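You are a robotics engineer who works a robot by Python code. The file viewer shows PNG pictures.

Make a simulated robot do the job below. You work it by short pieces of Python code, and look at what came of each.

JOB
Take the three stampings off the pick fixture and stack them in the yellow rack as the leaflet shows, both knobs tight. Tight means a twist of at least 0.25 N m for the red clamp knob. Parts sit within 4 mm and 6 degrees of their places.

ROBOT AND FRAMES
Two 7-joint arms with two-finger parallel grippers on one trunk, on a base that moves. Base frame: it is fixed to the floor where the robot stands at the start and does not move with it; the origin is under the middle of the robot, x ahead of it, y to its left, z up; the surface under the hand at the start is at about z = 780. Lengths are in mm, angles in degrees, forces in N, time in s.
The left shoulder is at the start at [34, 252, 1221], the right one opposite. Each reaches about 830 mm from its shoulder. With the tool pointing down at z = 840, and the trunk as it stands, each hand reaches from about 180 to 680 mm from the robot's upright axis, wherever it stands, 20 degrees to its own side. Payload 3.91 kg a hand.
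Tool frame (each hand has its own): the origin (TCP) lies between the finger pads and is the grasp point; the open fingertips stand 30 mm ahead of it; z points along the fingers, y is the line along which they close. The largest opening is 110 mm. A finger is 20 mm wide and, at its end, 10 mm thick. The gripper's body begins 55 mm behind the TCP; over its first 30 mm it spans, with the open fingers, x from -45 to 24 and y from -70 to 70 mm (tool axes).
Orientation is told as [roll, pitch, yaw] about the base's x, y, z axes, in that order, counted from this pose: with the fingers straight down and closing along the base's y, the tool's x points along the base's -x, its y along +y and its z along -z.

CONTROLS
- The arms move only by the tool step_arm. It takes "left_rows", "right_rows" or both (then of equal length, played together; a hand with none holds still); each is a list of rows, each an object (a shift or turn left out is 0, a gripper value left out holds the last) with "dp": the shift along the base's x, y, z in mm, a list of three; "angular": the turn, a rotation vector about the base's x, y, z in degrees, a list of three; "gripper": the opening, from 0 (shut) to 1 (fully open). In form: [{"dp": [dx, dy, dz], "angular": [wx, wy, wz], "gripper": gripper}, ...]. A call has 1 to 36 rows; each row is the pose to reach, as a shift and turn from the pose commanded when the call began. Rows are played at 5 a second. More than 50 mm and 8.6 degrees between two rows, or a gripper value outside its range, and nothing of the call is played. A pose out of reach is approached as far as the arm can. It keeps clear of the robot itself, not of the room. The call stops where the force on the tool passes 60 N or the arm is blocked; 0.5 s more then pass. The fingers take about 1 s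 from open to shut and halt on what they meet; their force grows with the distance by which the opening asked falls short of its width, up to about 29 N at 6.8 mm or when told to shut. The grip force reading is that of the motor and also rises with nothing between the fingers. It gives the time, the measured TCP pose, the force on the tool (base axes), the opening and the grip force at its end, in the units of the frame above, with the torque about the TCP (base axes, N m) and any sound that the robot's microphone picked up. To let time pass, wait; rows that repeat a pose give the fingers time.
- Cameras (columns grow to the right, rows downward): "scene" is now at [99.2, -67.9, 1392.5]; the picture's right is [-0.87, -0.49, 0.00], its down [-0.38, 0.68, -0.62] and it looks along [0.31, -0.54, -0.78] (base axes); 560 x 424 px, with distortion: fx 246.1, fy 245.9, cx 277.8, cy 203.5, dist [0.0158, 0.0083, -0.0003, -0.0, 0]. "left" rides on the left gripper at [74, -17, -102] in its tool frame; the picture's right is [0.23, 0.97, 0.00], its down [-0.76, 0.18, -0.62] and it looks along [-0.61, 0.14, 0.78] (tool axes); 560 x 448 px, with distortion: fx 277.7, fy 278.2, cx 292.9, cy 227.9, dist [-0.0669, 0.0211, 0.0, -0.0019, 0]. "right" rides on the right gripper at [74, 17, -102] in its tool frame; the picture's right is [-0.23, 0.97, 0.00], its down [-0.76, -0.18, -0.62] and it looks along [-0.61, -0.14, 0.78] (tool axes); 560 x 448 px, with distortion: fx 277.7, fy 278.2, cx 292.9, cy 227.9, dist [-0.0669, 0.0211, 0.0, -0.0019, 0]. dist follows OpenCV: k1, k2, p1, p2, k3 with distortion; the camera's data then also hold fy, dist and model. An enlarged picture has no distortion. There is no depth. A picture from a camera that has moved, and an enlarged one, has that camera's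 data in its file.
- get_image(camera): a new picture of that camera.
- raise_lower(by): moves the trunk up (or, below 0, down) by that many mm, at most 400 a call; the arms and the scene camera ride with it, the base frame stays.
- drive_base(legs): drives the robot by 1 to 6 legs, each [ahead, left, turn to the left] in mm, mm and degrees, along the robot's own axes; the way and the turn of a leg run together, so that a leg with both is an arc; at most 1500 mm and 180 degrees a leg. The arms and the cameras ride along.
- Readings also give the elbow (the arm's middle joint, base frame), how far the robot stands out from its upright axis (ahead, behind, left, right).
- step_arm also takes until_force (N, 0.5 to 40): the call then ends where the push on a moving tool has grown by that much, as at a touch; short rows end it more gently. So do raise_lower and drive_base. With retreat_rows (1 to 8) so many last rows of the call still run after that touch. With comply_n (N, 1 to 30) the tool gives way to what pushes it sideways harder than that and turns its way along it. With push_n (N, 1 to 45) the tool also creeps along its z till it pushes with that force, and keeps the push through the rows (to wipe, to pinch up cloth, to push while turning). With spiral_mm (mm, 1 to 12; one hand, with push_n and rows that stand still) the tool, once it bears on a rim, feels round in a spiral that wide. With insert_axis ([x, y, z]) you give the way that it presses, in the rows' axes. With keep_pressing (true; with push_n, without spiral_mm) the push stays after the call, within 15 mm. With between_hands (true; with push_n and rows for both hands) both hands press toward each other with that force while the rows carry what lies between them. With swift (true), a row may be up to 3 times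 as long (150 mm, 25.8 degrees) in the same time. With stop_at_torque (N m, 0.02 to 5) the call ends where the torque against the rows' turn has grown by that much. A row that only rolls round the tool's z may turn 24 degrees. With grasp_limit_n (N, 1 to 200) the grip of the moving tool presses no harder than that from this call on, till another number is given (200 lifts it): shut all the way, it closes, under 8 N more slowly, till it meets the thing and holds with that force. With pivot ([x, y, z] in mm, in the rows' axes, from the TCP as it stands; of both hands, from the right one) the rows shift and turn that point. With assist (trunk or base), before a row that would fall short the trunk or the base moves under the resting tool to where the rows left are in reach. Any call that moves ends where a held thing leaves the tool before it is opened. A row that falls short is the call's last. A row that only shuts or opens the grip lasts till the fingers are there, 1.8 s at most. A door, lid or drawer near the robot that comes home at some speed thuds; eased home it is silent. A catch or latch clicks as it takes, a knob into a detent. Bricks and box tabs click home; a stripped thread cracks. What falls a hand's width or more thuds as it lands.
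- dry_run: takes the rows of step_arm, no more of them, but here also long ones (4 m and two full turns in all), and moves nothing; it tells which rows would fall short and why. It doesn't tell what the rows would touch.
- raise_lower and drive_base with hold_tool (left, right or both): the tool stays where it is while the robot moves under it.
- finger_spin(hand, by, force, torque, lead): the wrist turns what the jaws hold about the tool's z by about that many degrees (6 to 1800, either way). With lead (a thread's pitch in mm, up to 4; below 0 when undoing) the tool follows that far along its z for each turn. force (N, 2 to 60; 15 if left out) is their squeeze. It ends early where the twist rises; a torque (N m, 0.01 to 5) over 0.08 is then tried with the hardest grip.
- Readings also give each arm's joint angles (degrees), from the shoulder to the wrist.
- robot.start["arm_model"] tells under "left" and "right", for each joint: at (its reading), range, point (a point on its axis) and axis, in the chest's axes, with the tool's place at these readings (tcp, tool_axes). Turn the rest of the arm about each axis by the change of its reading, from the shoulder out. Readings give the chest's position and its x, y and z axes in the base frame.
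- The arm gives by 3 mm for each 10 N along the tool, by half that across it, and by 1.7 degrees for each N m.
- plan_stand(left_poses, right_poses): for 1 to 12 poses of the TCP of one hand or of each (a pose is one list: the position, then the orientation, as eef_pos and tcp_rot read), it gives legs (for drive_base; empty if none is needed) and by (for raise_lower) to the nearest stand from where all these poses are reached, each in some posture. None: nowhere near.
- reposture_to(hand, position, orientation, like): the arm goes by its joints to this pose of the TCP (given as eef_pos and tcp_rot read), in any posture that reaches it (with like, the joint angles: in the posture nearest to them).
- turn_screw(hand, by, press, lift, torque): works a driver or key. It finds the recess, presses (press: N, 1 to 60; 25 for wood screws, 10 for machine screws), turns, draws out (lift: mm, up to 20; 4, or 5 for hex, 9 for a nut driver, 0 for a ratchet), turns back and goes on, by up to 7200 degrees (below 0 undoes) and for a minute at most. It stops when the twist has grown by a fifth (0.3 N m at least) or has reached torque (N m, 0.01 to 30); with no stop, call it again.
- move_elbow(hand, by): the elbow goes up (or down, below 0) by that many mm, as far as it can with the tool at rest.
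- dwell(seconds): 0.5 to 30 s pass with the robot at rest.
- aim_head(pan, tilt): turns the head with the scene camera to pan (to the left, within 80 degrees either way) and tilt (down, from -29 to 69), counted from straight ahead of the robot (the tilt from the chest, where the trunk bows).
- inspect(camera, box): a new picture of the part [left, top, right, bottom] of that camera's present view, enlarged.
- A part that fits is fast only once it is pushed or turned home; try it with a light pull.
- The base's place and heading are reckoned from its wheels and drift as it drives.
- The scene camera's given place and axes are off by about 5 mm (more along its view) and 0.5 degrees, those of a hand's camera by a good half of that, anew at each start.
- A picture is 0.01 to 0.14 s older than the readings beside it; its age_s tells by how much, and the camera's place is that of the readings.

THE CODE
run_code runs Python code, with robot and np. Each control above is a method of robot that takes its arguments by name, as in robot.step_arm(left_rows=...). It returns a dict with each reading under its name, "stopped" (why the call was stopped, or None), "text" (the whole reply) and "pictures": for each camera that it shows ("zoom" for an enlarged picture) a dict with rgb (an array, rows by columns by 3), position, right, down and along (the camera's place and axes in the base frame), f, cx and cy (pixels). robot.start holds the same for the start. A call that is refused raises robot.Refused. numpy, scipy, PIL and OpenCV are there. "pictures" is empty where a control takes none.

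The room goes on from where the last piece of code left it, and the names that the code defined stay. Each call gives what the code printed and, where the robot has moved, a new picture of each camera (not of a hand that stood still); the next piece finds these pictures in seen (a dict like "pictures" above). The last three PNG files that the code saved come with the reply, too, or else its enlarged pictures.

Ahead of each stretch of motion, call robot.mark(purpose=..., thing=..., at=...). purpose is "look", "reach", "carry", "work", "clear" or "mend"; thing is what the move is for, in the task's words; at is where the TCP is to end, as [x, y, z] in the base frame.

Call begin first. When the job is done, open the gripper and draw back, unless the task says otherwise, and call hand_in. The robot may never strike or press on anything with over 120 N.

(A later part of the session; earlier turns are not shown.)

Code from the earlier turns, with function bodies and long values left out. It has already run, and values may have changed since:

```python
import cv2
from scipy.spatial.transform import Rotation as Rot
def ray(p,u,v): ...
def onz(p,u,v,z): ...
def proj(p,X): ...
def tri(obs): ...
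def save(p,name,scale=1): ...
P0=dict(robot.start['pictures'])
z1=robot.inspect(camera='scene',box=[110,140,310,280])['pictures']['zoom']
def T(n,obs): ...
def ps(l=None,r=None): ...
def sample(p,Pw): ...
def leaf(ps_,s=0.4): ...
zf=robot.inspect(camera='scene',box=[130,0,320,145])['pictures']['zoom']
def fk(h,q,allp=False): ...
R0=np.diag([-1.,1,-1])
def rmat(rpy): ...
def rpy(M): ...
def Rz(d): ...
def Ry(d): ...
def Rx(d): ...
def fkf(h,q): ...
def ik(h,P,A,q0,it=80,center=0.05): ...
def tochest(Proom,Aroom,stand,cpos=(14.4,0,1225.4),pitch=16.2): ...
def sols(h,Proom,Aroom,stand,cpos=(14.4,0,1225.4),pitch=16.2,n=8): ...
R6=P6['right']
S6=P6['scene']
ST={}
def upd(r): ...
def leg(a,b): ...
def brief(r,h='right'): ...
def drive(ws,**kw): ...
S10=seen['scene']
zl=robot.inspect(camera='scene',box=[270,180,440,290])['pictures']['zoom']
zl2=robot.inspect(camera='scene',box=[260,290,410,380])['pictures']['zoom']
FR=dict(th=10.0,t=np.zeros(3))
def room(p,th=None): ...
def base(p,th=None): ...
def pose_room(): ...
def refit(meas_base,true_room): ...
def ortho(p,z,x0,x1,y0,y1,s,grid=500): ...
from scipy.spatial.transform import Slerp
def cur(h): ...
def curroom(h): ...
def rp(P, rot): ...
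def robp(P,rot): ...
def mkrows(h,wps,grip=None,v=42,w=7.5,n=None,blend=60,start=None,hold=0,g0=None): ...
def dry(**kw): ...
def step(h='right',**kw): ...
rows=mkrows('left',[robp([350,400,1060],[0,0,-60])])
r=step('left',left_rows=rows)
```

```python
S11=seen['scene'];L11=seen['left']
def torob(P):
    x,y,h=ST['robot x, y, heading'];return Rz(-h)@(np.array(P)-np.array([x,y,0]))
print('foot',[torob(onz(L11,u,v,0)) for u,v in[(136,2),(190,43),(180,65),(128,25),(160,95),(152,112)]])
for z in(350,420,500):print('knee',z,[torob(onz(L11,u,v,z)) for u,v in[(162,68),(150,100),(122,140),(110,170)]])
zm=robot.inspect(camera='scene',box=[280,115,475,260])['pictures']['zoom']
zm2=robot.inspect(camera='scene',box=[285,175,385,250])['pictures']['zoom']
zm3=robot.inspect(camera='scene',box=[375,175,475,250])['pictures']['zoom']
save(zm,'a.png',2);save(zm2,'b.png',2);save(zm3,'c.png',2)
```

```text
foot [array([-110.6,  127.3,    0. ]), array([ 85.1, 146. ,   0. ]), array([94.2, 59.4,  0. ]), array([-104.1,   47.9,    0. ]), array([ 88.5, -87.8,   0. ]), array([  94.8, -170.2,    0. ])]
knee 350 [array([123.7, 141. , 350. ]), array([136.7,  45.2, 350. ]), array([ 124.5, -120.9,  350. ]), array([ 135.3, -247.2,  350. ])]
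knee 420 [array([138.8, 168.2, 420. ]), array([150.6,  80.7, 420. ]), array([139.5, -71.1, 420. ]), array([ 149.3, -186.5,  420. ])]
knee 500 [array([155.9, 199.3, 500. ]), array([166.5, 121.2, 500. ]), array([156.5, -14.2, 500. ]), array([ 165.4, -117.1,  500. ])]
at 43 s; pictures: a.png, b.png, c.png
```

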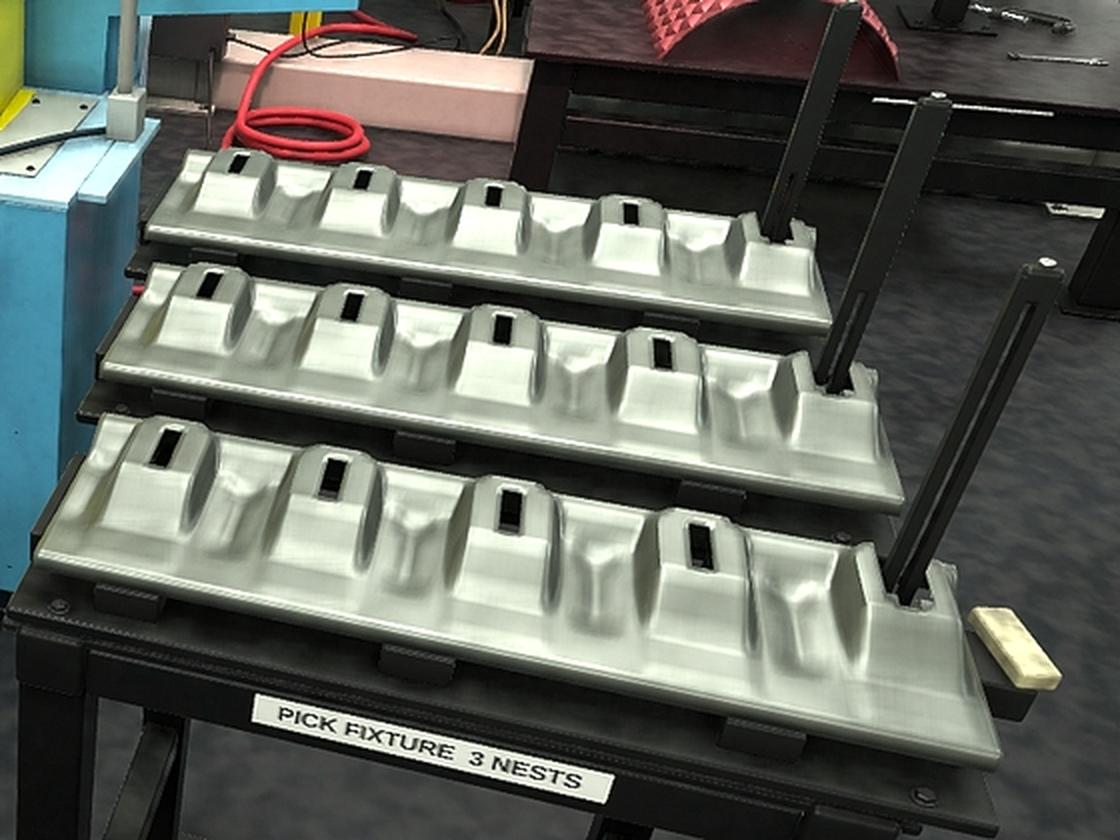

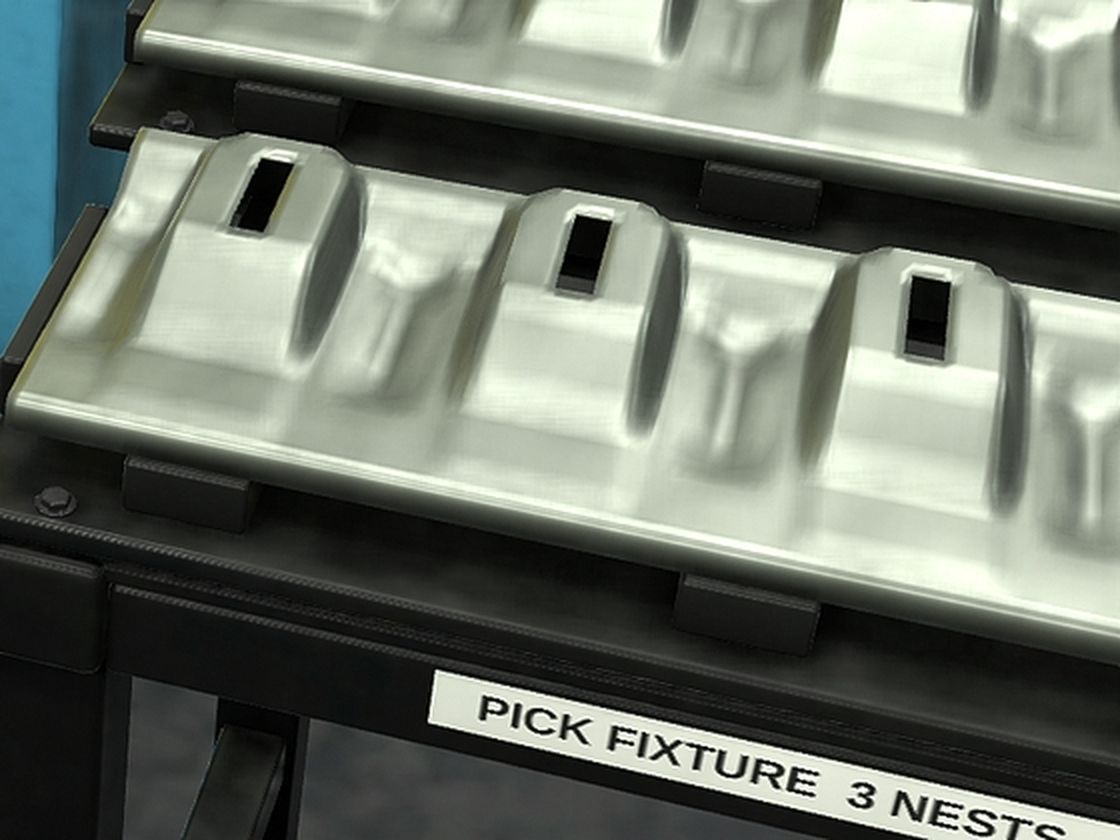

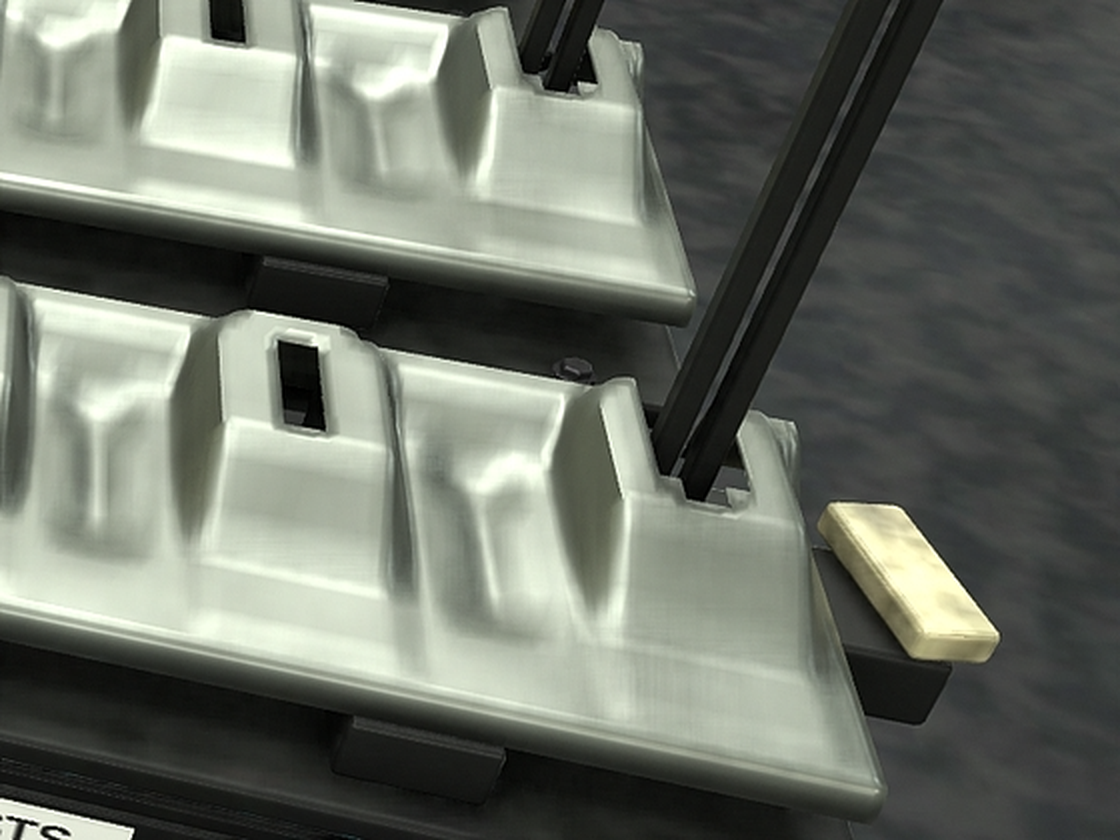

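```python
def toroomcam(p,th,t):
    q=dict(p);Rm=Rz(-th);q['position']=Rm@p['position']+t
    for k in('right','down','along'):q[k]=Rm@p[k]
    return q
def rc(p): return toroomcam(p,FR['th'],FR['t'])
def rc0(p): return toroomcam(p,10,np.zeros(3))
A_=rc(zm);B_=rc0(zf)
sa={'R':[(167,447),(333,478),(511,510),(701,546)],'M':[(210,283),(352,306),(504,329),(662,353)],'L':[(238,163),(363,180),(493,197),(631,214)]}
sb={'R':[(846,551),(820,444),(798,348),(775,260)],'M':[(510,591),(501,478),(492,376),(485,284)],'L':[(143,638),(154,517),(163,408),(171,311)]}
SL={}
for k in sa:
    SL[k]=[]
    for a,b in zip(sa[k],sb[k]):
        X,e=tri([(A_,a[0]/2,a[1]/2),(B_,b[0]/2,b[1]/2)]);SL[k].append(X);print(k,X,np.round(e,1))
```

```text
R [ 914.4 -146.7  746.3] [2.3 2.3]
R [1022.3 -147.6  746.3] [1.8 1.8]
R [1129.9 -149.1  746.7] [2.1 2.1]
R [1238.4 -149.   746.2] [1.1 1.1]
M [896.7  66.7 761.9] [3.1 3.1]
M [1004.7   65.7  761.2] [2.4 2.4]
M [1113.6   65.4  760.9] [2.2 2.2]
M [1220.6   64.2  761.2] [1.8 1.8]
L [876.2 280.1 776.4] [2.9 2.9]
L [985.  279.3 775.6] [2.4 2.4]
L [1092.8  278.4  775.8] [1.6 1.6]
L [1201.4  278.3  775.7] [1.8 1.8]
at 43 s; pictures: none, as the robot has not moved
```

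```python
robot.mark(purpose='reach',thing='first stamping',at=list(base([1076,-160,762])))
r=drive([(930,-680,103)])
robot.aim_head(pan=-22,tilt=44)
```

```text
[[482.6, 107.0, 13.81]]
stopped None | t 46.3 | base [1019.9, -544.9, 111.7] chest [997.0, -487.1, 1076.7]
left [514.8, -365.3, 1059.1] [0.0, 0.1, 51.9] F [0.5, -0.5, 0.8] T [0.0, 0.0, -0.02] w 109.9 g 0.0 q [156.3, 81.9, -90.3, 121.7, 113.3, -115.4, -14.7] elbow [430.1, -627.8, 1105.1]
right [1240.4, -48.6, 1001.1] [0.1, -0.3, 111.7] F [0.6, 0.1, 1.0] T [0.0, 0.02, -0.02] w 110.1 g 0.0 q [27.9, 113.3, 15.7, 124.5, 115.2, -85.4, 37.6] elbow [1490.8, -228.3, 1200.0]
room [ 930.8 -694.6  102.5]
at 48 s; pictures: scene, right, left
```

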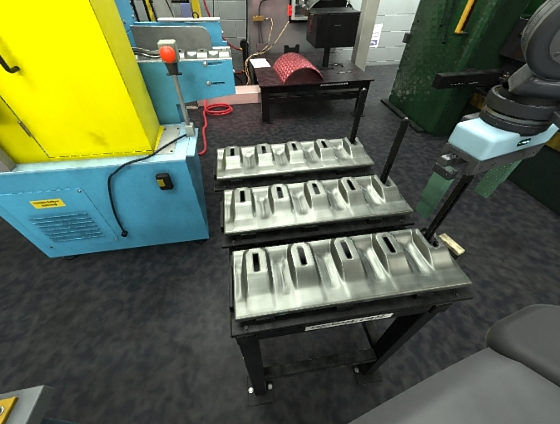

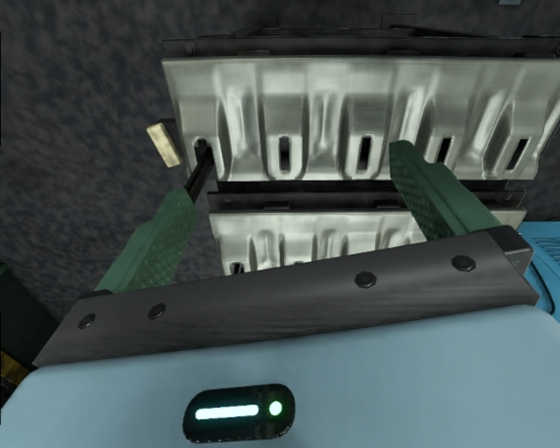

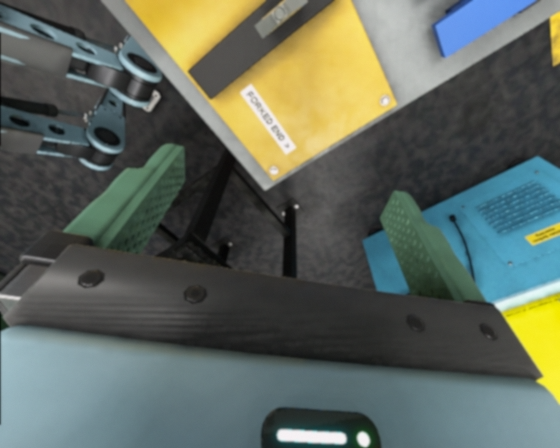

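```python
upd(robot.get_image(camera='scene'))
print(ST.keys())
S12=seen['scene'];R12=seen['right'];T12=cur('right')
def zoomat(cam,p,P,half,halfv=None):
    u,v=proj(p,P)[0];halfv=halfv or half*0.8
    H,W=p['rgb'].shape[:2]
    u=np.clip(u,half,W-half);v=np.clip(v,halfv,H-halfv)
    return robot.inspect(camera=cam,box=[int(round(u-half)),int(round(v-halfv)),int(round(u+half)),int(round(v+halfv))])['pictures']['zoom']
ha=zoomat('right',R12,base(SL['R'][2]),47);hb=zoomat('right',R12,base(SL['R'][3]),47);hc=zoomat('right',R12,base((SL['R'][0]+SL['R'][1])/2),65)
sa_=zoomat('scene',S12,base((SL['R'][1]+SL['R'][2])/2),47)
sb_=zoomat('scene',S12,base((SL['R'][1]+SL['R'][2])/2),90)
save(np.hstack([ha['rgb'],hb['rgb']]),'a.png');save(sa_,'b.png',2)
save(np.vstack([np.hstack([ortho(p,746,880,1280,-200,-100,0.4,grid=50) for p in (ha,hb,hc,sb_)])]),'c.png')
```

```text
dict_keys(['stopped', 'time', 'left_eef_pos', 'left_tcp_rot', 'left_wrist_force', 'left_torque', 'left_width', 'left_grip_force', 'left_joint angles', 'left_elbow', 'right_eef_pos', 'right_tcp_rot', 'right_wrist_force', 'right_torque', 'right_width', 'right_grip_force', 'right_joint angles', 'right_elbow', 'trunk travel left (down, up)', 'robot x, y, heading', 'stands out', 'chest position', 'chest axes', 'head pan, tilt', 'cut short', "left joints allow a turn about the tool's z of", 'taken'])
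at 48 s; pictures: a.png, b.png, c.png
```

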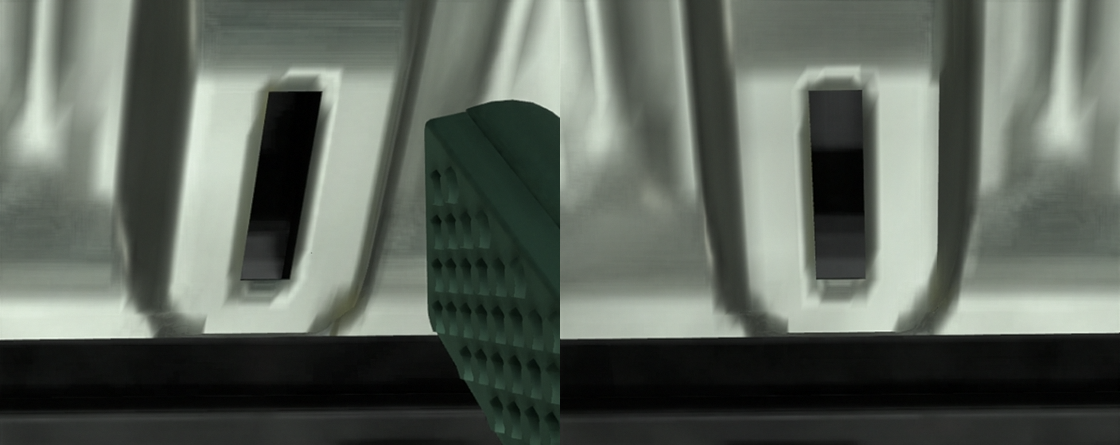

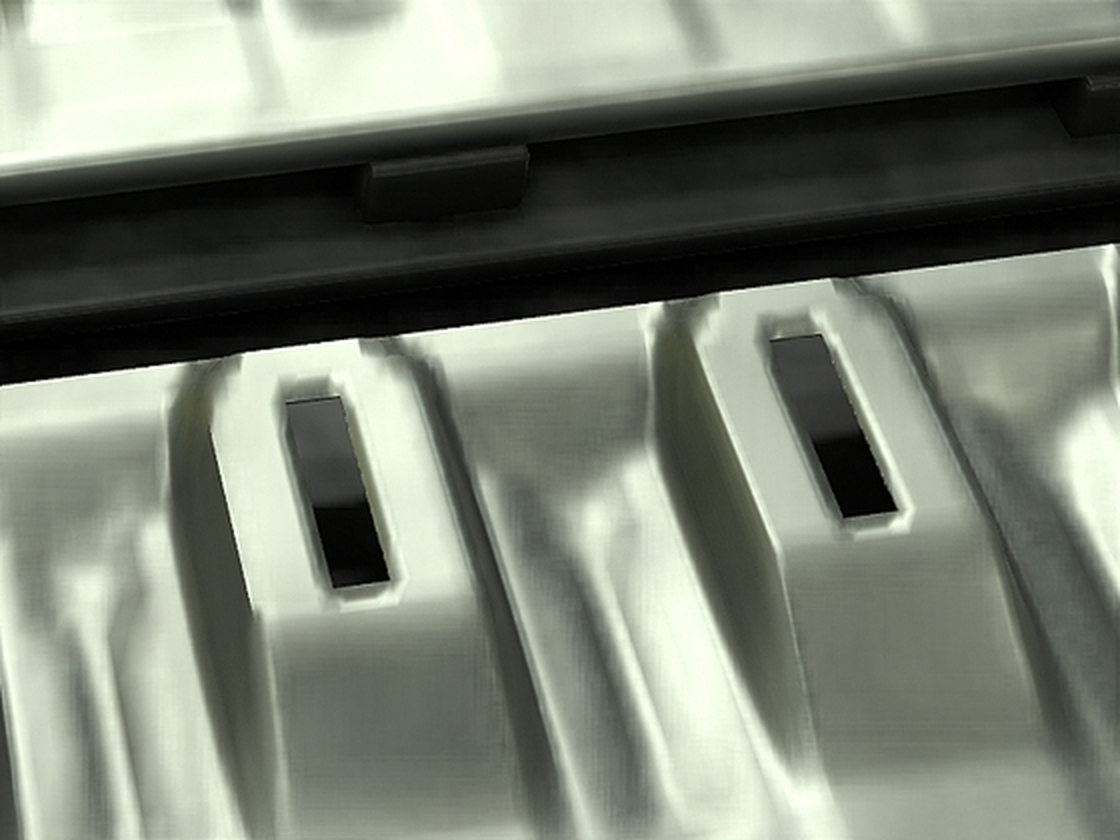

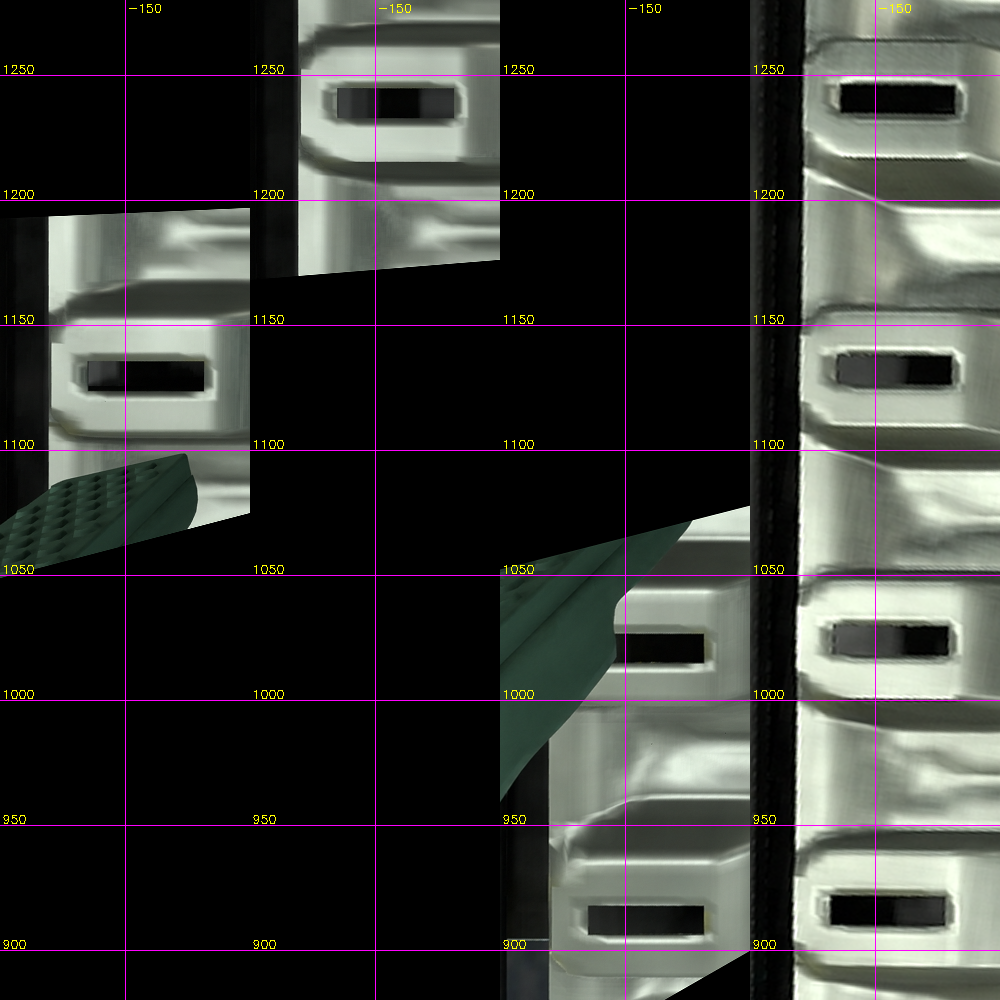

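```python
def T2(n,obs):
    X,e=tri(obs);print(n,X,np.round(e,1));return X
c1=T2('front-left corner',[(rc(zm),37/2,546/2),(rc0(zf),1031/2,614/2),(rc0(z1),982/2,446/2)])
def onplane(p,u,v,ax,val):
    o,d=ray(p,u,v);return o+d*(val-o[ax])/d[ax]
for u,v in[(1031,614),(950,621),(880,630),(850,634),(820,626),(795,626),(790,650)]: print(onplane(rc0(zf),u/2,v/2,0,c1[0]))
print('side of boss 1 seen from the end', [onplane(rc0(zf),u/2,v/2,0,x) for u,v,x in [(900,566,891),(955,594,883),(880,605,881),(830,604,881),(800,594,887)]])
fa=robot.inspect(camera='right',box=[130,170,224,245])['pictures']['zoom']
fb=robot.inspect(camera='right',box=[360,120,454,195])['pictures']['zoom']
def tool2base(T,p): return T[0]+T[1]@np.array(p,float)
def draw(p,pts,scale=2,col=(255,0,255)):
    im=cv2.resize(p['rgb'],None,fx=scale,fy=scale,interpolation=cv2.INTER_CUBIC)
    for u,v in proj(p,pts): 
        if abs(u)<5000 and abs(v)<5000: cv2.drawMarker(im,(int(round((u+.5)*scale-.5)),int(round((v+.5)*scale-.5))),col,cv2.MARKER_CROSS,12,1)
    return im
def fingerpts(T,w): return [tool2base(T,[x,s*(w/2+t),z]) for x in(-10,10) for s in(-1,1) for t in(0,10) for z in (30,10)]
save(draw(fa,fingerpts(T12,110.1)),'a.png');save(draw(fb,fingerpts(T12,110.1)),'b.png')
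```

```text
front-left corner [ 857.9 -256.7  727.4] [5.1 2.8 2.4]
[ 857.9 -259.3  724.9]
[ 857.9 -205.8  727.4]
[ 857.9 -160.3  727.2]
[ 857.9 -140.8  727. ]
[ 857.9 -121.8  736.3]
[ 857.9 -105.9  738.7]
[ 857.9 -101.9  720.3]
side of boss 1 seen from the end [array([ 891. , -179.1,  746.5]), array([ 883. , -214.4,  726.4]), array([ 881. , -164.5,  726.7]), array([ 881. , -131.9,  732.4]), array([ 887. , -113.6,  737.9])]
at 48 s; pictures: a.png, b.png
```

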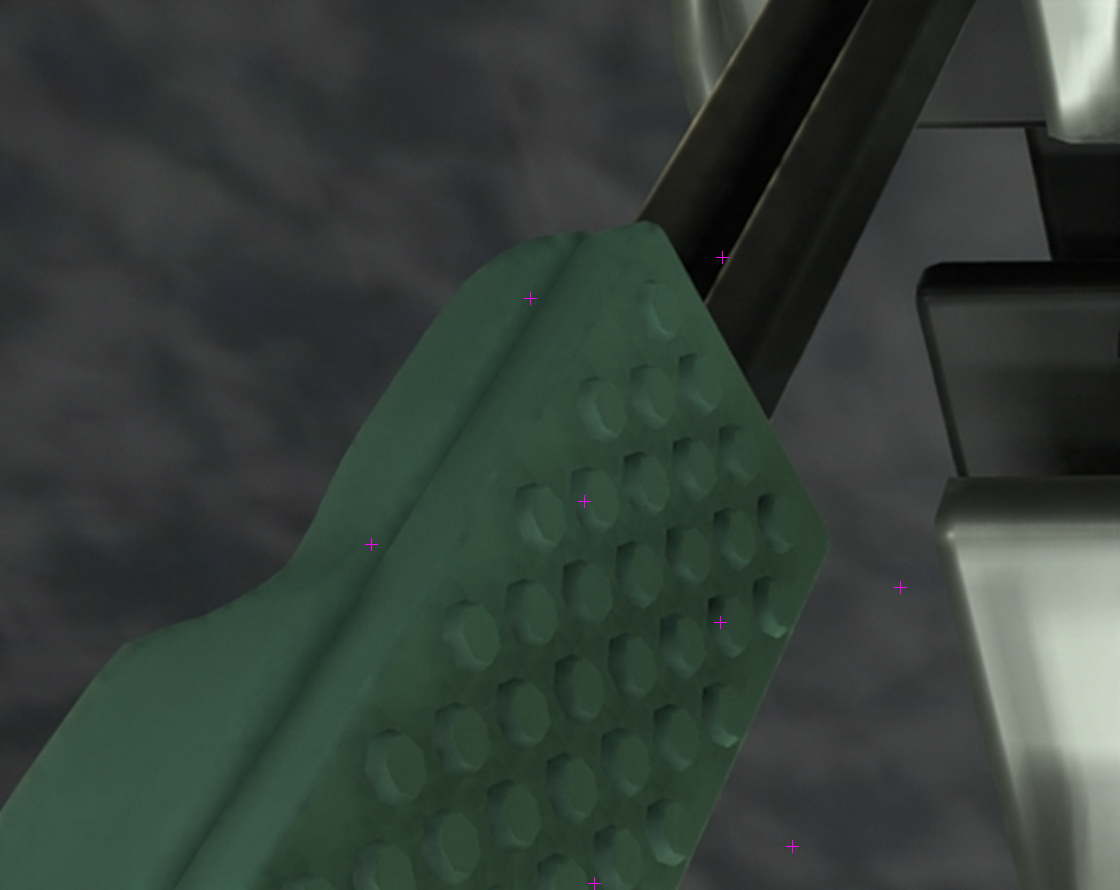

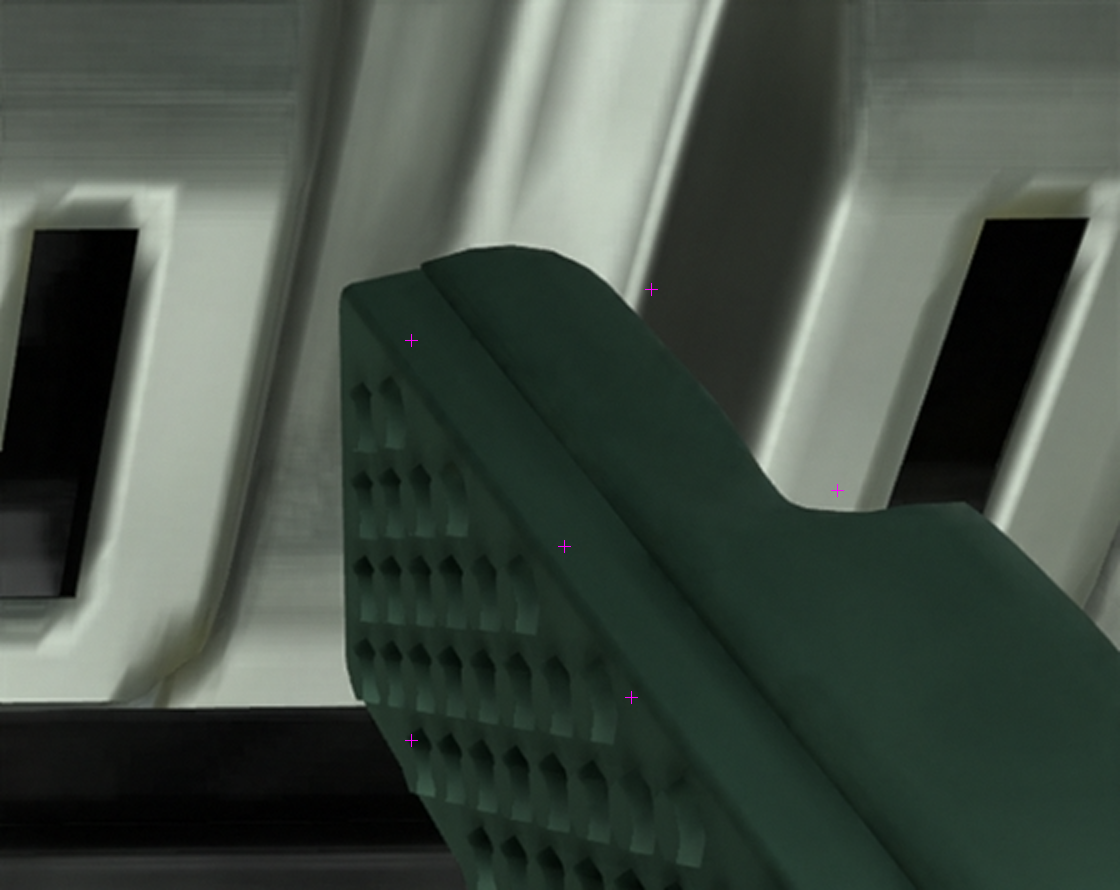

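```python
rows=mkrows('right',[rp([1140,-195,900],[0,0,91]),rp([1130,-183,815],[0,0,90])],grip=84/110)
print(len(rows));dry(right_rows=rows)
robot.mark(purpose='reach',thing='first stamping',at=list(base([1130,-183,758])))
r=step(right_rows=rows)
```

```text
8
dry: every row is in reach
stopped None | t 49.9 | base [1019.5, -544.4, 111.7] chest [996.9, -486.0, 1076.7]
right [1132.5, -7.1, 812.4] [0.0, 0.4, 99.2] F [-0.1, -0.5, 0.2] T [0.01, 0.0, -0.02] w 84.5 g 0.1 q [-20.1, 135.2, 27.5, 116.6, 102.9, -50.2, 64.9] elbow [1356.0, -99.0, 1196.8]
  > right joints allow a turn about the tool's z of: [110.0, -240.0]
at 50 s; pictures: scene, right
```

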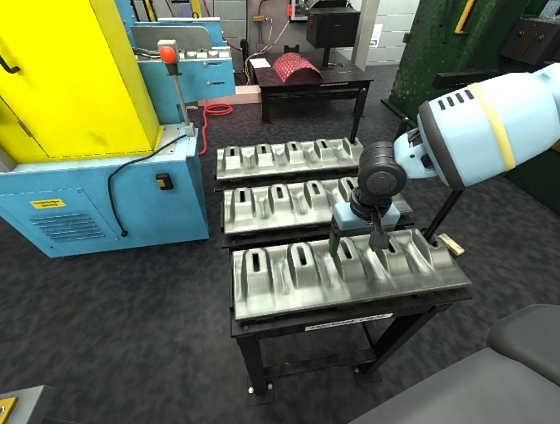

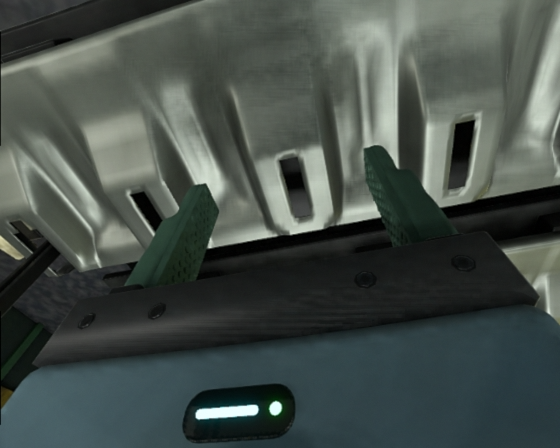

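```python
from scipy.optimize import least_squares
from scipy.ndimage import gaussian_filter1d
np.set_printoptions(precision=2,suppress=True)
R13=seen['right'];S13=seen['scene'];T13=cur('right')
def rectfit(p,C,ang,L,W,srch=3.5,sign=1,s=0.1,edges=(0,1,2,3),dbg=None,chan=None):
    # rectangle centred near C (base), long axis at angle ang (deg, base), in the plane z=C[2]; dark inside
    ea=Rz(ang)@[1,0,0];eb=Rz(ang)@[0,1,0]
    C=np.array(C,float)
    a=np.arange(-L/2-14,L/2+14,s);b=np.arange(-W/2-14,W/2+14,s)
    im=sample(p,C+a[:,None,None]*ea+b[None,:,None]*eb);g=im.astype(float).mean(-1) if chan is None else im.astype(float)@np.array(chan)
    g=cv2.GaussianBlur(g,(0,0),0.15/s);gl=np.log(np.maximum(g,0)+25)*sign
    # coarse: darkest box against its surround
    kin=cv2.blur(gl,(int(W/s),int(L/s)));kout=cv2.blur(gl,(int((W+4)/s),int((L+4)/s)))
    sc=kout*(W+4)*(L+4)-kin*W*L;sc=sc/((W+4)*(L+4)-W*L)-kin
    ia=np.abs(a)<10;ib=np.abs(b)<10;sub=sc[np.ix_(ia,ib)];i,j=np.unravel_index(sub.argmax(),sub.shape);a0=a[ia][i];b0=b[ib][j]
    ga=np.gradient(gl,axis=0);gb=np.gradient(gl,axis=1);lines=[]
    for sg in(-1,1):
        pts=[]
        for aa in np.linspace(a0-L/2+4,a0+L/2-4,12):
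            m=np.abs(a-aa)<1.2;pr=sg*gb[m].mean(0);w=np.abs(b-(b0+sg*W/2))<srch/2
            pts.append((aa,b[w][pr[w].argmax()]))
        pts=np.array(pts);k=np.polyfit(pts[:,0],pts[:,1],1)
        for _ in range(2):
            e=np.abs(np.polyval(k,pts[:,0])-pts[:,1]);ok=e<=max(np.percentile(e,70),0.12);k=np.polyfit(pts[ok,0],pts[ok,1],1)
        lines.append(k)
    ends=[]
    for sg in(-1,1):
        m=np.abs(b-b0)<W/2-2;pr=sg*ga[:,m].mean(1);w=np.abs(a-(a0+sg*L/2))<srch;ends.append(a[w][pr[w].argmax()])
    cs=[(e,np.polyval(k,e)) for e in ends for k in lines]
    if dbg is not None:
        im=im.copy()
        for e,bb in cs: cv2.drawMarker(im,(int((bb-b[0])/s),int((e-a[0])/s)),(255,0,255),cv2.MARKER_CROSS,30,2)
        dbg.append(cv2.resize(im,(160,290)))
    return np.array([C+e*ea+bb*eb for e,bb in cs])
OBS=[] # (cam, picture, pixel, point id)
def addslot(cam,p,C,ang,key,dbg,L=46,W=12):
    cs=rectfit(p,C,ang,L,W,dbg=dbg);uv=proj(p,cs)
    for k in range(4): OBS.append((cam,p,uv[k],(key,k)))
    print(key,cam,room(cs.mean(0)),'L %.1f W %.1f'%(np.linalg.norm(cs[2:].mean(0)-cs[:2].mean(0)),np.linalg.norm(cs[1::2].mean(0)-cs[::2].mean(0))))
    return cs
sl=[base([914+108*i,-158,746]) for i in range(4)];ang=90+FR['th']
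h2=zoomat('right',R13,sl[1],65);h3=zoomat('right',R13,sl[2],65);h4=zoomat('right',R13,sl[3],55)
fa2=robot.inspect(camera='right',box=[150,165,244,240])['pictures']['zoom']
fb2=robot.inspect(camera='right',box=[335,125,429,200])['pictures']['zoom']
dbg=[]
addslot('right',ha,sl[2],ang,'R3',dbg);addslot('right',hb,sl[3],ang,'R4',dbg);addslot('right',hc,sl[0],ang,'R1',dbg)
addslot('right',h2,sl[1],ang,'R2',dbg);addslot('right',h3,sl[2],ang,'R3',dbg)
for i in range(4): addslot('scene',sb_,sl[i],ang,'R%d'%(i+1),dbg)
save(np.hstack(dbg),'a.png')
save(np.hstack([draw(fa2,fingerpts(T13,84.5),1),draw(fb2,fingerpts(T13,84.5),1)]),'b.png')
save(np.hstack([h3['rgb'],h4['rgb']]),'c.png')
```

```text
R3 right [1129.7 -158.1  746. ] L 46.6 W 11.8
R4 right [1238.88 -158.1   746.  ] L 46.8 W 11.9
R1 right [ 911.93 -158.15  746.  ] L 46.1 W 11.6
R2 right [1019.75 -157.    746.  ] L 47.4 W 12.0
R3 right [1130.64 -157.4   746.  ] L 46.6 W 13.2
R1 scene [ 915.82 -155.    746.  ] L 45.4 W 11.5
R2 scene [1023.63 -155.9   746.  ] L 46.0 W 12.6
R3 scene [1132.1  -157.25  746.  ] L 45.7 W 13.1
R4 scene [1240.53 -158.8   746.  ] L 45.2 W 10.9
at 50 s; pictures: a.png, b.png, c.png
```

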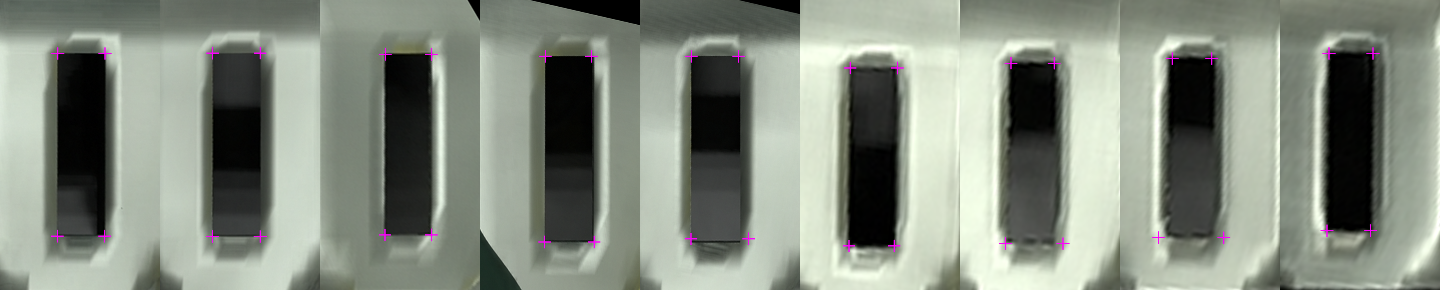

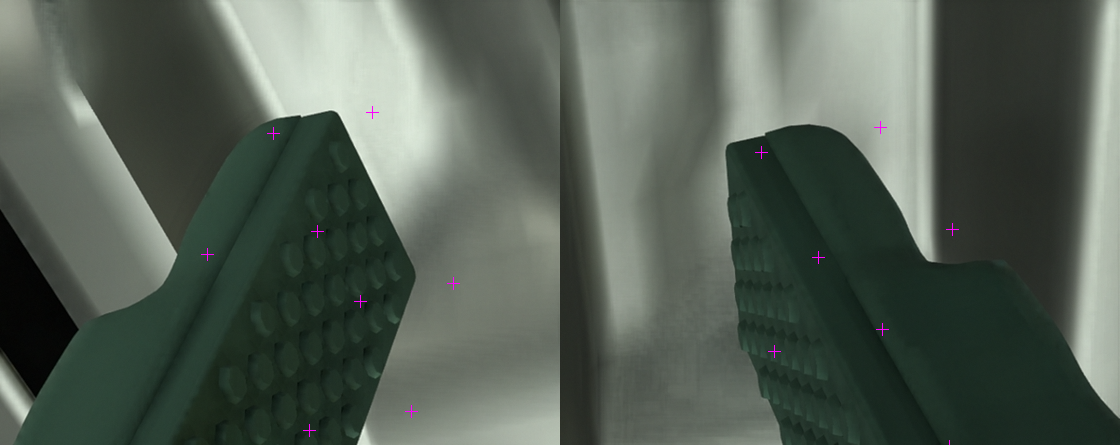

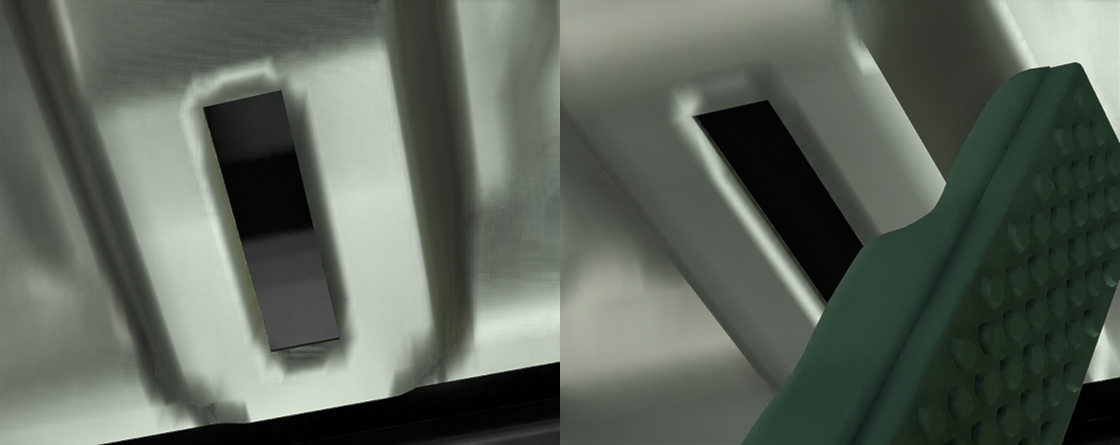

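```python
g=robot.get_image(camera='right');print(g.keys(),g['text'])
def camR(p): return np.stack([p['right'],p['down'],p['along']],1)
MOUNT={}
for h in('left','right'):
    p=P0[h];Tt=(np.array(robot.start[h+'_eef_pos']),rmat(robot.start[h+'_tcp_rot']))
    print(h,Tt[1].T@(p['position']-Tt[0]),(Tt[1].T@camR(p)).T.round(4).tolist())
for p,Tt in((R12,T12),(R13,T13),(R6,(np.array([375.2,-389.7,1000.5]),rmat([0.1,-0.2,-0.2])))):
    print(Tt[1].T@(p['position']-Tt[0]),(Tt[1].T@camR(p)).T.round(4).tolist())
print(g['pictures']['right']['position'],R13['position'],h3['position'],fa2['position'],fa['position'],R12['position'])
print(camR(h3).T.round(4).tolist(),camR(g['pictures']['right']).T.round(4).tolist(),h3['f'],h3['cx'],h3['cy'])
```

```text
dict_keys(['stopped', 'text', 'taken', 'pictures']) taken
left [  72.33  -17.37 -101.4 ] [[0.2274, 0.9738, 0.0008], [-0.7614, 0.1782, -0.6233], [-0.607, 0.1411, 0.782]]
right [  73.17   19.13 -103.3 ] [[-0.2302, 0.9732, 0.0002], [-0.7608, -0.1798, -0.6235], [-0.6068, -0.1437, 0.7817]]
[  73.37   17.85 -101.05] [[-0.2272, 0.9738, 0.001], [-0.7626, -0.1772, -0.6221], [-0.6057, -0.1421, 0.7829]]
[  72.54   17.51 -102.4 ] [[-0.2273, 0.9738, 0.0009], [-0.7619, -0.1773, -0.6229], [-0.6065, -0.1423, 0.7822]]
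[  73.1    18.22 -103.32] [[-0.2235, 0.9747, 0.0009], [-0.7622, -0.1743, -0.6234], [-0.6076, -0.1399, 0.7819]]
[1126.7  -80.8  915.3] [1126.7  -80.8  915.3] [1126.7  -80.8  915.3] [1126.7  -80.8  915.3] [1251.3 -123.8 1101.8] [1251.3 -123.8 1101.8]
[[-0.9976, 0.0687, -0.0025], [0.0525, 0.7847, 0.6176], [0.0444, 0.616, -0.7864]] [[-0.9976, 0.0687, -0.0025], [0.0525, 0.7847, 0.6176], [0.0444, 0.616, -0.7864]] 1178.1 261.6 394.0
at 50 s; pictures: none, as the robot has not moved
```

```python
def orth(M):
    U,_,Vt=np.linalg.svd(M);return U@Vt
NOM={'right':(np.array([73.5,17.5,-102.3]),orth(np.array([[-0.2280,0.9737,0.0005],[-0.7618,-0.1778,-0.6231],[-0.6066,-0.1422,0.7822]]).T)),
     'left':(np.array([73.5,-17.3,-102.]),orth(np.array([[0.2280,0.9737,0.0005],[-0.7618,0.1778,-0.6231],[-0.6066,0.1422,0.7822]]).T))}
DEL={'right':np.zeros(6),'left':np.zeros(6),'scene':np.zeros(6)}
def intool(p,h='right',d=None):
    d=DEL[h] if d is None else d
    q=dict(p);M=Rot.from_rotvec(d[3:],degrees=True).as_matrix()@NOM[h][1]
    q['position']=NOM[h][0]+d[:3];q['right'],q['down'],q['along']=M.T
    return q
def toolof(p,h='right'):
    A=orth(camR(p))@NOM[h][1].T;return p['position']-A@NOM[h][0],A
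def inbase(p,Tt,h='right',d=None):
    q=intool(p,h,d);q['position']=Tt[0]+Tt[1]@q['position']
    for k in('right','down','along'):q[k]=Tt[1]@q[k]
    return q
def avgT(Ts): return np.mean([t[0] for t in Ts],0),orth(np.mean([t[1] for t in Ts],0))
def rectfit(p,C,ang,L,W,sign=1,s=0.1,dbg=None,chan=None,rng_=10,tolW=0.9,tolL=2.0,off=25):
    ea=Rz(ang)@[1,0,0];eb=Rz(ang)@[0,1,0];C=np.array(C,float)
    a=np.arange(-L/2-rng_-4,L/2+rng_+4,s);b=np.arange(-W/2-rng_-4,W/2+rng_+4,s)
    im=sample(p,C+a[:,None,None]*ea+b[None,:,None]*eb);g=im.astype(float).mean(-1) if chan is None else im.astype(float)@np.array(chan)
    g=cv2.GaussianBlur(g,(0,0),0.15/s);gl=np.log(np.maximum(g,0)+off)*sign
    kin=cv2.blur(gl,(int(W/s),int(L/s)));kout=cv2.blur(gl,(int((W+4)/s),int((L+4)/s)))
    sc=(kout*(W+4)*(L+4)-kin*W*L)/((W+4)*(L+4)-W*L)-kin
    ia=np.abs(a)<rng_;ib=np.abs(b)<rng_;sub=sc[np.ix_(ia,ib)];i,j=np.unravel_index(sub.argmax(),sub.shape);a0=a[ia][i];b0=b[ib][j]
    ga=np.gradient(gl,axis=0);gb=np.gradient(gl,axis=1);best=None
    ii=np.where(np.abs(a-a0)<L/2-3)[0]
    for k in np.radians(np.arange(-4,4.01,0.2)):
        pr=np.mean([np.interp(b+k*(a[i]-a0),b,gb[i]) for i in ii[::6]],0)
        for w in np.arange(W-tolW,W+tolW+.01,0.1):
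            c=np.arange(b0-2,b0+2,0.05);v=np.interp(c+w/2,b,pr)-np.interp(c-w/2,b,pr)
            if best is None or v.max()>best[0]: best=(v.max(),k,w,c[v.argmax()])
    _,k,w,b0=best;pr=ga[:,np.abs(b-b0)<W/2-2].mean(1);best=None
    for l in np.arange(L-tolL,L+tolL+.01,0.1):
        c=np.arange(a0-3,a0+3,0.05);v=np.interp(c+l/2,a,pr)-np.interp(c-l/2,a,pr)
        if best is None or v.max()>best[0]: best=(v.max(),l,c[v.argmax()])
    _,l,a1=best
    cs=[(a1+sa*l/2-k*sb*w/2,b0+k*(a1+sa*l/2-a0)+sb*w/2) for sa in(-1,1) for sb in(-1,1)]
    if dbg is not None:
        im=im.copy()
        for e,bb in cs: cv2.drawMarker(im,(int((bb-b[0])/s),int((e-a[0])/s)),(255,0,255),cv2.MARKER_CROSS,30,2)
        dbg.append(cv2.resize(im,(160,290)))
    return np.array([C+e*ea+bb*eb for e,bb in cs])
OBS=[];dbg=[]
addslot('a',ha,sl[2],ang,2,dbg);addslot('a',hb,sl[3],ang,3,dbg);addslot('a',hc,sl[0],ang,0,dbg)
addslot('b',h2,sl[1],ang,1,dbg);addslot('b',h3,sl[2],ang,2,dbg)
for i in range(4): addslot('scene',sb_,sl[i],ang,i,dbg)
save(np.hstack(dbg),'a.png')
TT={'a':avgT([T12,toolof(R12)]),'b':avgT([T13,toolof(R13)])}
FO=[(fa,(656/2,218/2),1,-110.1),(fa,(832/2,538/2),-1,-110.1),(fb,(340/2,286/2),1,110.1),(fa2,(335,109),1,-84.5),(fa2,(417,275),-1,-84.5),(fb2,(726-560,143),1,84.5)]
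def scn(p,d=None):
    d=DEL['scene'] if d is None else d
    q=dict(p);M=camR(p);q['position']=p['position']+M@d[:3];M=M@Rot.from_rotvec(d[3:],degrees=True).as_matrix();q['right'],q['down'],q['along']=M.T;return q
def slotc(x,i,k,L,W,pitch=108):
    return x[:3]+Rz(x[3])@np.array([(-L/2,-L/2,L/2,L/2)[k],(-W/2,W/2,-W/2,W/2)[k]-pitch*(i-2),0])
def res(x):
    d=x[:6];st=x[6:10];L,W,hw=x[10:13];ds=x[13:19];n={'a':x[19:25],'b':x[25:31]};dw=x[31:33];pitch=x[33]
    r=[d[:3]/2.5,d[3:]/0.3,ds[:3]/5,ds[3:]/0.5,[(hw-10)/0.4,(pitch-108)/0.3],dw/0.4]
    for k in n: r+=[n[k][:3]/0.6,n[k][3:]/0.08]
    for c,p,uv,(i,k) in OBS:
        q=scn(p,ds) if c=='scene' else inbase(p,(TT[c][0]+n[c][:3],Rot.from_rotvec(n[c][3:],degrees=True).as_matrix()@TT[c][1]),'right',d)
        r.append((proj(q,slotc(st,i,k,L,W,pitch))[0]-uv)/1.5)
    for p,uv,sx,w in FO:
        r.append((proj(intool(p,'right',d),[sx*hw,w/2+np.sign(w)*dw[int(abs(w)<100)]/2,30])[0]-uv)/2.5)
    return np.concatenate([np.ravel(y) for y in r])
x0=np.zeros(34);x0[6:9]=sl[2];x0[9]=ang;x0[10:13]=(46,12,10);x0[33]=108
o=least_squares(res,x0);x=o.x
print('cost',o.cost,'del',x[:6],'slot3',room(x[6:9]),x[9]-FR['th'],'LW hw',x[10:13],'scene',x[13:19],'noise',x[19:31],x[31:])
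print(np.sqrt(np.diag(np.linalg.inv(o.jac.T@o.jac)))[:10]);print(res(x)[-12:])
```

```text
2 a [1129.7  -158.05  746.  ] L 46.7 W 11.8
3 a [1238.9  -158.15  746.  ] L 46.7 W 11.8
0 a [ 911.95 -158.15  746.  ] L 46.1 W 11.5
1 b [1019.65 -157.    746.  ] L 47.4 W 12.1
2 b [1131.15 -157.4   746.  ] L 46.6 W 12.1
0 scene [ 915.8 -155.   746. ] L 45.4 W 11.6
1 scene [1023.29 -156.9   746.  ] L 44.0 W 12.9
2 scene [1132.51 -157.25  746.  ] L 45.7 W 11.2
3 scene [1240.55 -158.8   746.  ] L 45.2 W 11.1
cost 10.653326890556766 del [-2.76  2.87  0.22 -0.12 -0.01  0.14] slot3 [1127.4  -157.92  751.16] 89.71811007130289 LW hw [45.66 11.68  9.66] scene [-0.93 -0.64 -3.16  0.12 -0.33 -0.2 ] noise [ 0.17 -0.16  0.05 -0.03  0.03 -0.02 -0.16  0.18 -0.09  0.02 -0.04  0.01] [  0.01   0.06 107.87]
[0.5  0.41 0.51 0.13 0.18 0.12 0.52 0.73 0.95 0.14]
[-0.15 -0.23  0.27  0.31  0.04 -0.06  0.06 -0.28 -0.07 -0.01 -0.03  0.34]
at 50 s; pictures: a.png
```

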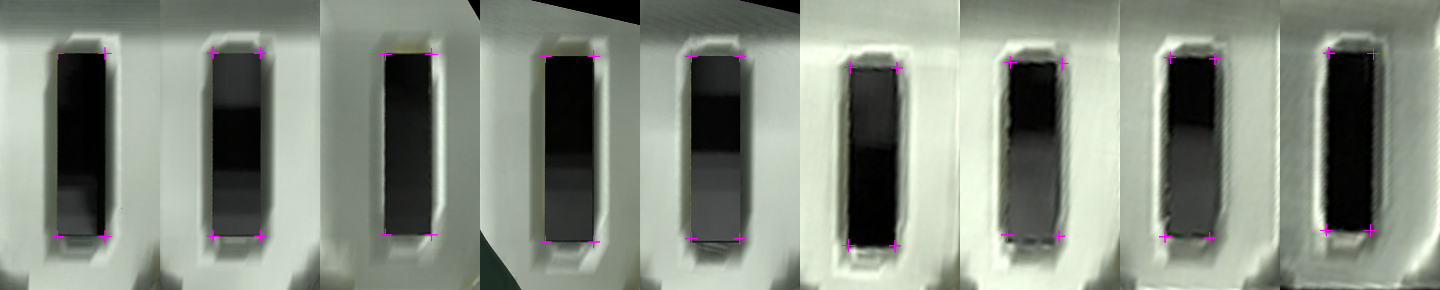

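```python
DEL['right']=x[:6].copy();DEL['scene']=x[13:19].copy()
Tb=(TT['b'][0]+x[25:28],Rot.from_rotvec(x[28:31],degrees=True).as_matrix()@TT['b'][1])
slot3=x[6:9].copy();yaw=x[9]
G=slot3+Rz(yaw)@[-24,0,0]+[0,0,14]
print(room(Tb[0]),rpy(Tb[1]),room(G))
rows=mkrows('right',[(G+[0,0,25],rmat([0,0,yaw])),(G,rmat([0,0,yaw]))],grip=76/110,start=Tb,v=14,blend=10)
print(rows)
r=step(right_rows=rows,until_force=6)
if not r['stopped']:
    r=step(right_rows=[dict(gripper=0)]*2)
```

```text
[1127.91 -181.06  812.36] [-0.05  0.39 99.23] [1127.28 -181.92  765.16]
[{'dp': [-0.08, -0.16, -3.84], 'angular': [0.065, 0.019, -0.052], 'gripper': 0.6909090909090909}, {'dp': [-0.29, -0.56, -13.16], 'angular': [0.224, 0.066, -0.178], 'gripper': 0.6909090909090909}, {'dp': [-0.45, -0.88, -24.14], 'angular': [0.378, 0.112, -0.3], 'gripper': 0.6909090909090909}, {'dp': [-0.48, -0.95, -35.12], 'angular': [0.378, 0.112, -0.3], 'gripper': 0.6909090909090909}, {'dp': [-0.48, -0.95, -43.9], 'angular': [0.378, 0.112, -0.3], 'gripper': 0.6909090909090909}, {'dp': [-0.48, -0.95, -47.2], 'angular': [0.378, 0.112, -0.3], 'gripper': 0.6909090909090909}]
stopped None | t 52.4 | base [1019.5, -544.4, 111.7] chest [996.8, -486.1, 1076.9]
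right [1133.9, -8.9, 767.3] [0.0, -0.1, 99.1] F [0.4, -0.5, -0.7] T [0.01, 0.03, 0.01] w 76.0 g 0.1 q [-28.6, 134.5, 29.7, 115.0, 94.9, -47.7, 69.2] elbow [1350.7, -85.7, 1161.7]
  > right joints allow a turn about the tool's z of: [100.0, -240.0]
stopped None | t 53.3 | base [1019.5, -544.4, 111.7] chest [996.8, -486.0, 1076.9]
right [1133.5, -8.8, 767.3] [0.0, -0.2, 98.8] F [-1.0, 0.0, -0.7] T [0.04, 0.02, -0.03] w 53.7 g 28.6 q [-28.6, 134.5, 29.7, 115.0, 94.9, -47.6, 69.6] elbow [1350.7, -85.7, 1161.7]
  > right joints allow a turn about the tool's z of: [100.0, -240.0]
at 53 s; pictures: scene, right
```

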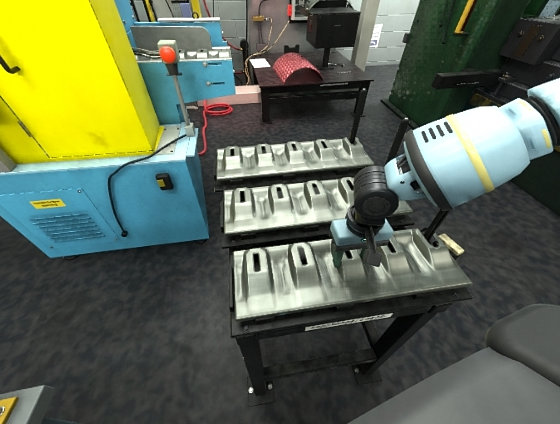

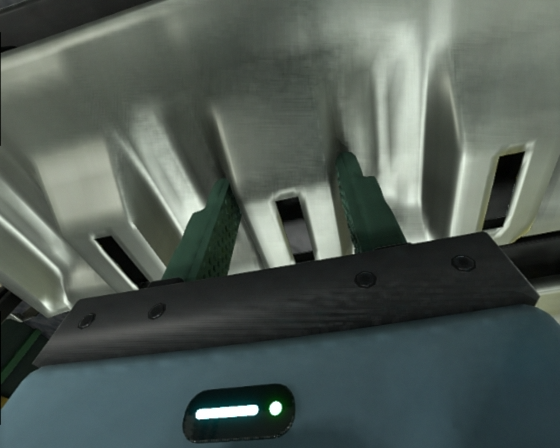

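```python
def inhand(p,z0=15,x0=-24,show=True,which=(1,2)):
    # pose of the held stamping in the tool frame from slots 2 and 3 (full picture)
    q=intool(p);F=np.diag([-1.,1,-1])   # flipped frame: x ahead, y left, z up
    q2=dict(q);q2['position']=F@q['position']
    for k in('right','down','along'):q2[k]=F@q[k]
    return q2
def view(cam,box): return robot.inspect(camera=cam,box=box)['pictures']['zoom']
k0=view('right',[200,130,400,290]);k0b=view('right',[450,130,560,240]);k0c=view('right',[70,210,170,290])
robot.mark(purpose='carry',thing='first stamping',at=list(base([441,-596,830])))
r=step(right_rows=[dict(dp=[0,0,z]) for z in(2,6,12,19,24,26,26,26)],until_force=30)
k1=view('right',[200,130,400,290]);k1b=view('right',[450,130,560,240]);k1c=view('right',[70,210,170,290])
save(np.hstack([k0['rgb'],k1['rgb']]),'a.png');save(np.hstack([k0b['rgb'],k1b['rgb']]),'b.png');save(np.hstack([k0c['rgb'],k1c['rgb']]),'c.png')
```

```text
stopped None | t 55.8 | base [1019.5, -544.4, 111.7] chest [996.9, -485.6, 1076.8]
right [1133.1, -9.7, 791.1] [-0.1, -0.2, 98.8] F [-0.2, -0.3, -6.5] T [-0.03, 0.02, 0.03] w 53.7 g 29.1 q [-24.8, 133.4, 30.2, 116.6, 97.4, -50.4, 68.4] elbow [1359.5, -92.0, 1175.5]
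  > right joints allow a turn about the tool's z of: [110.0, -240.0]
at 56 s; pictures: scene, right, a.png, b.png, c.png
```

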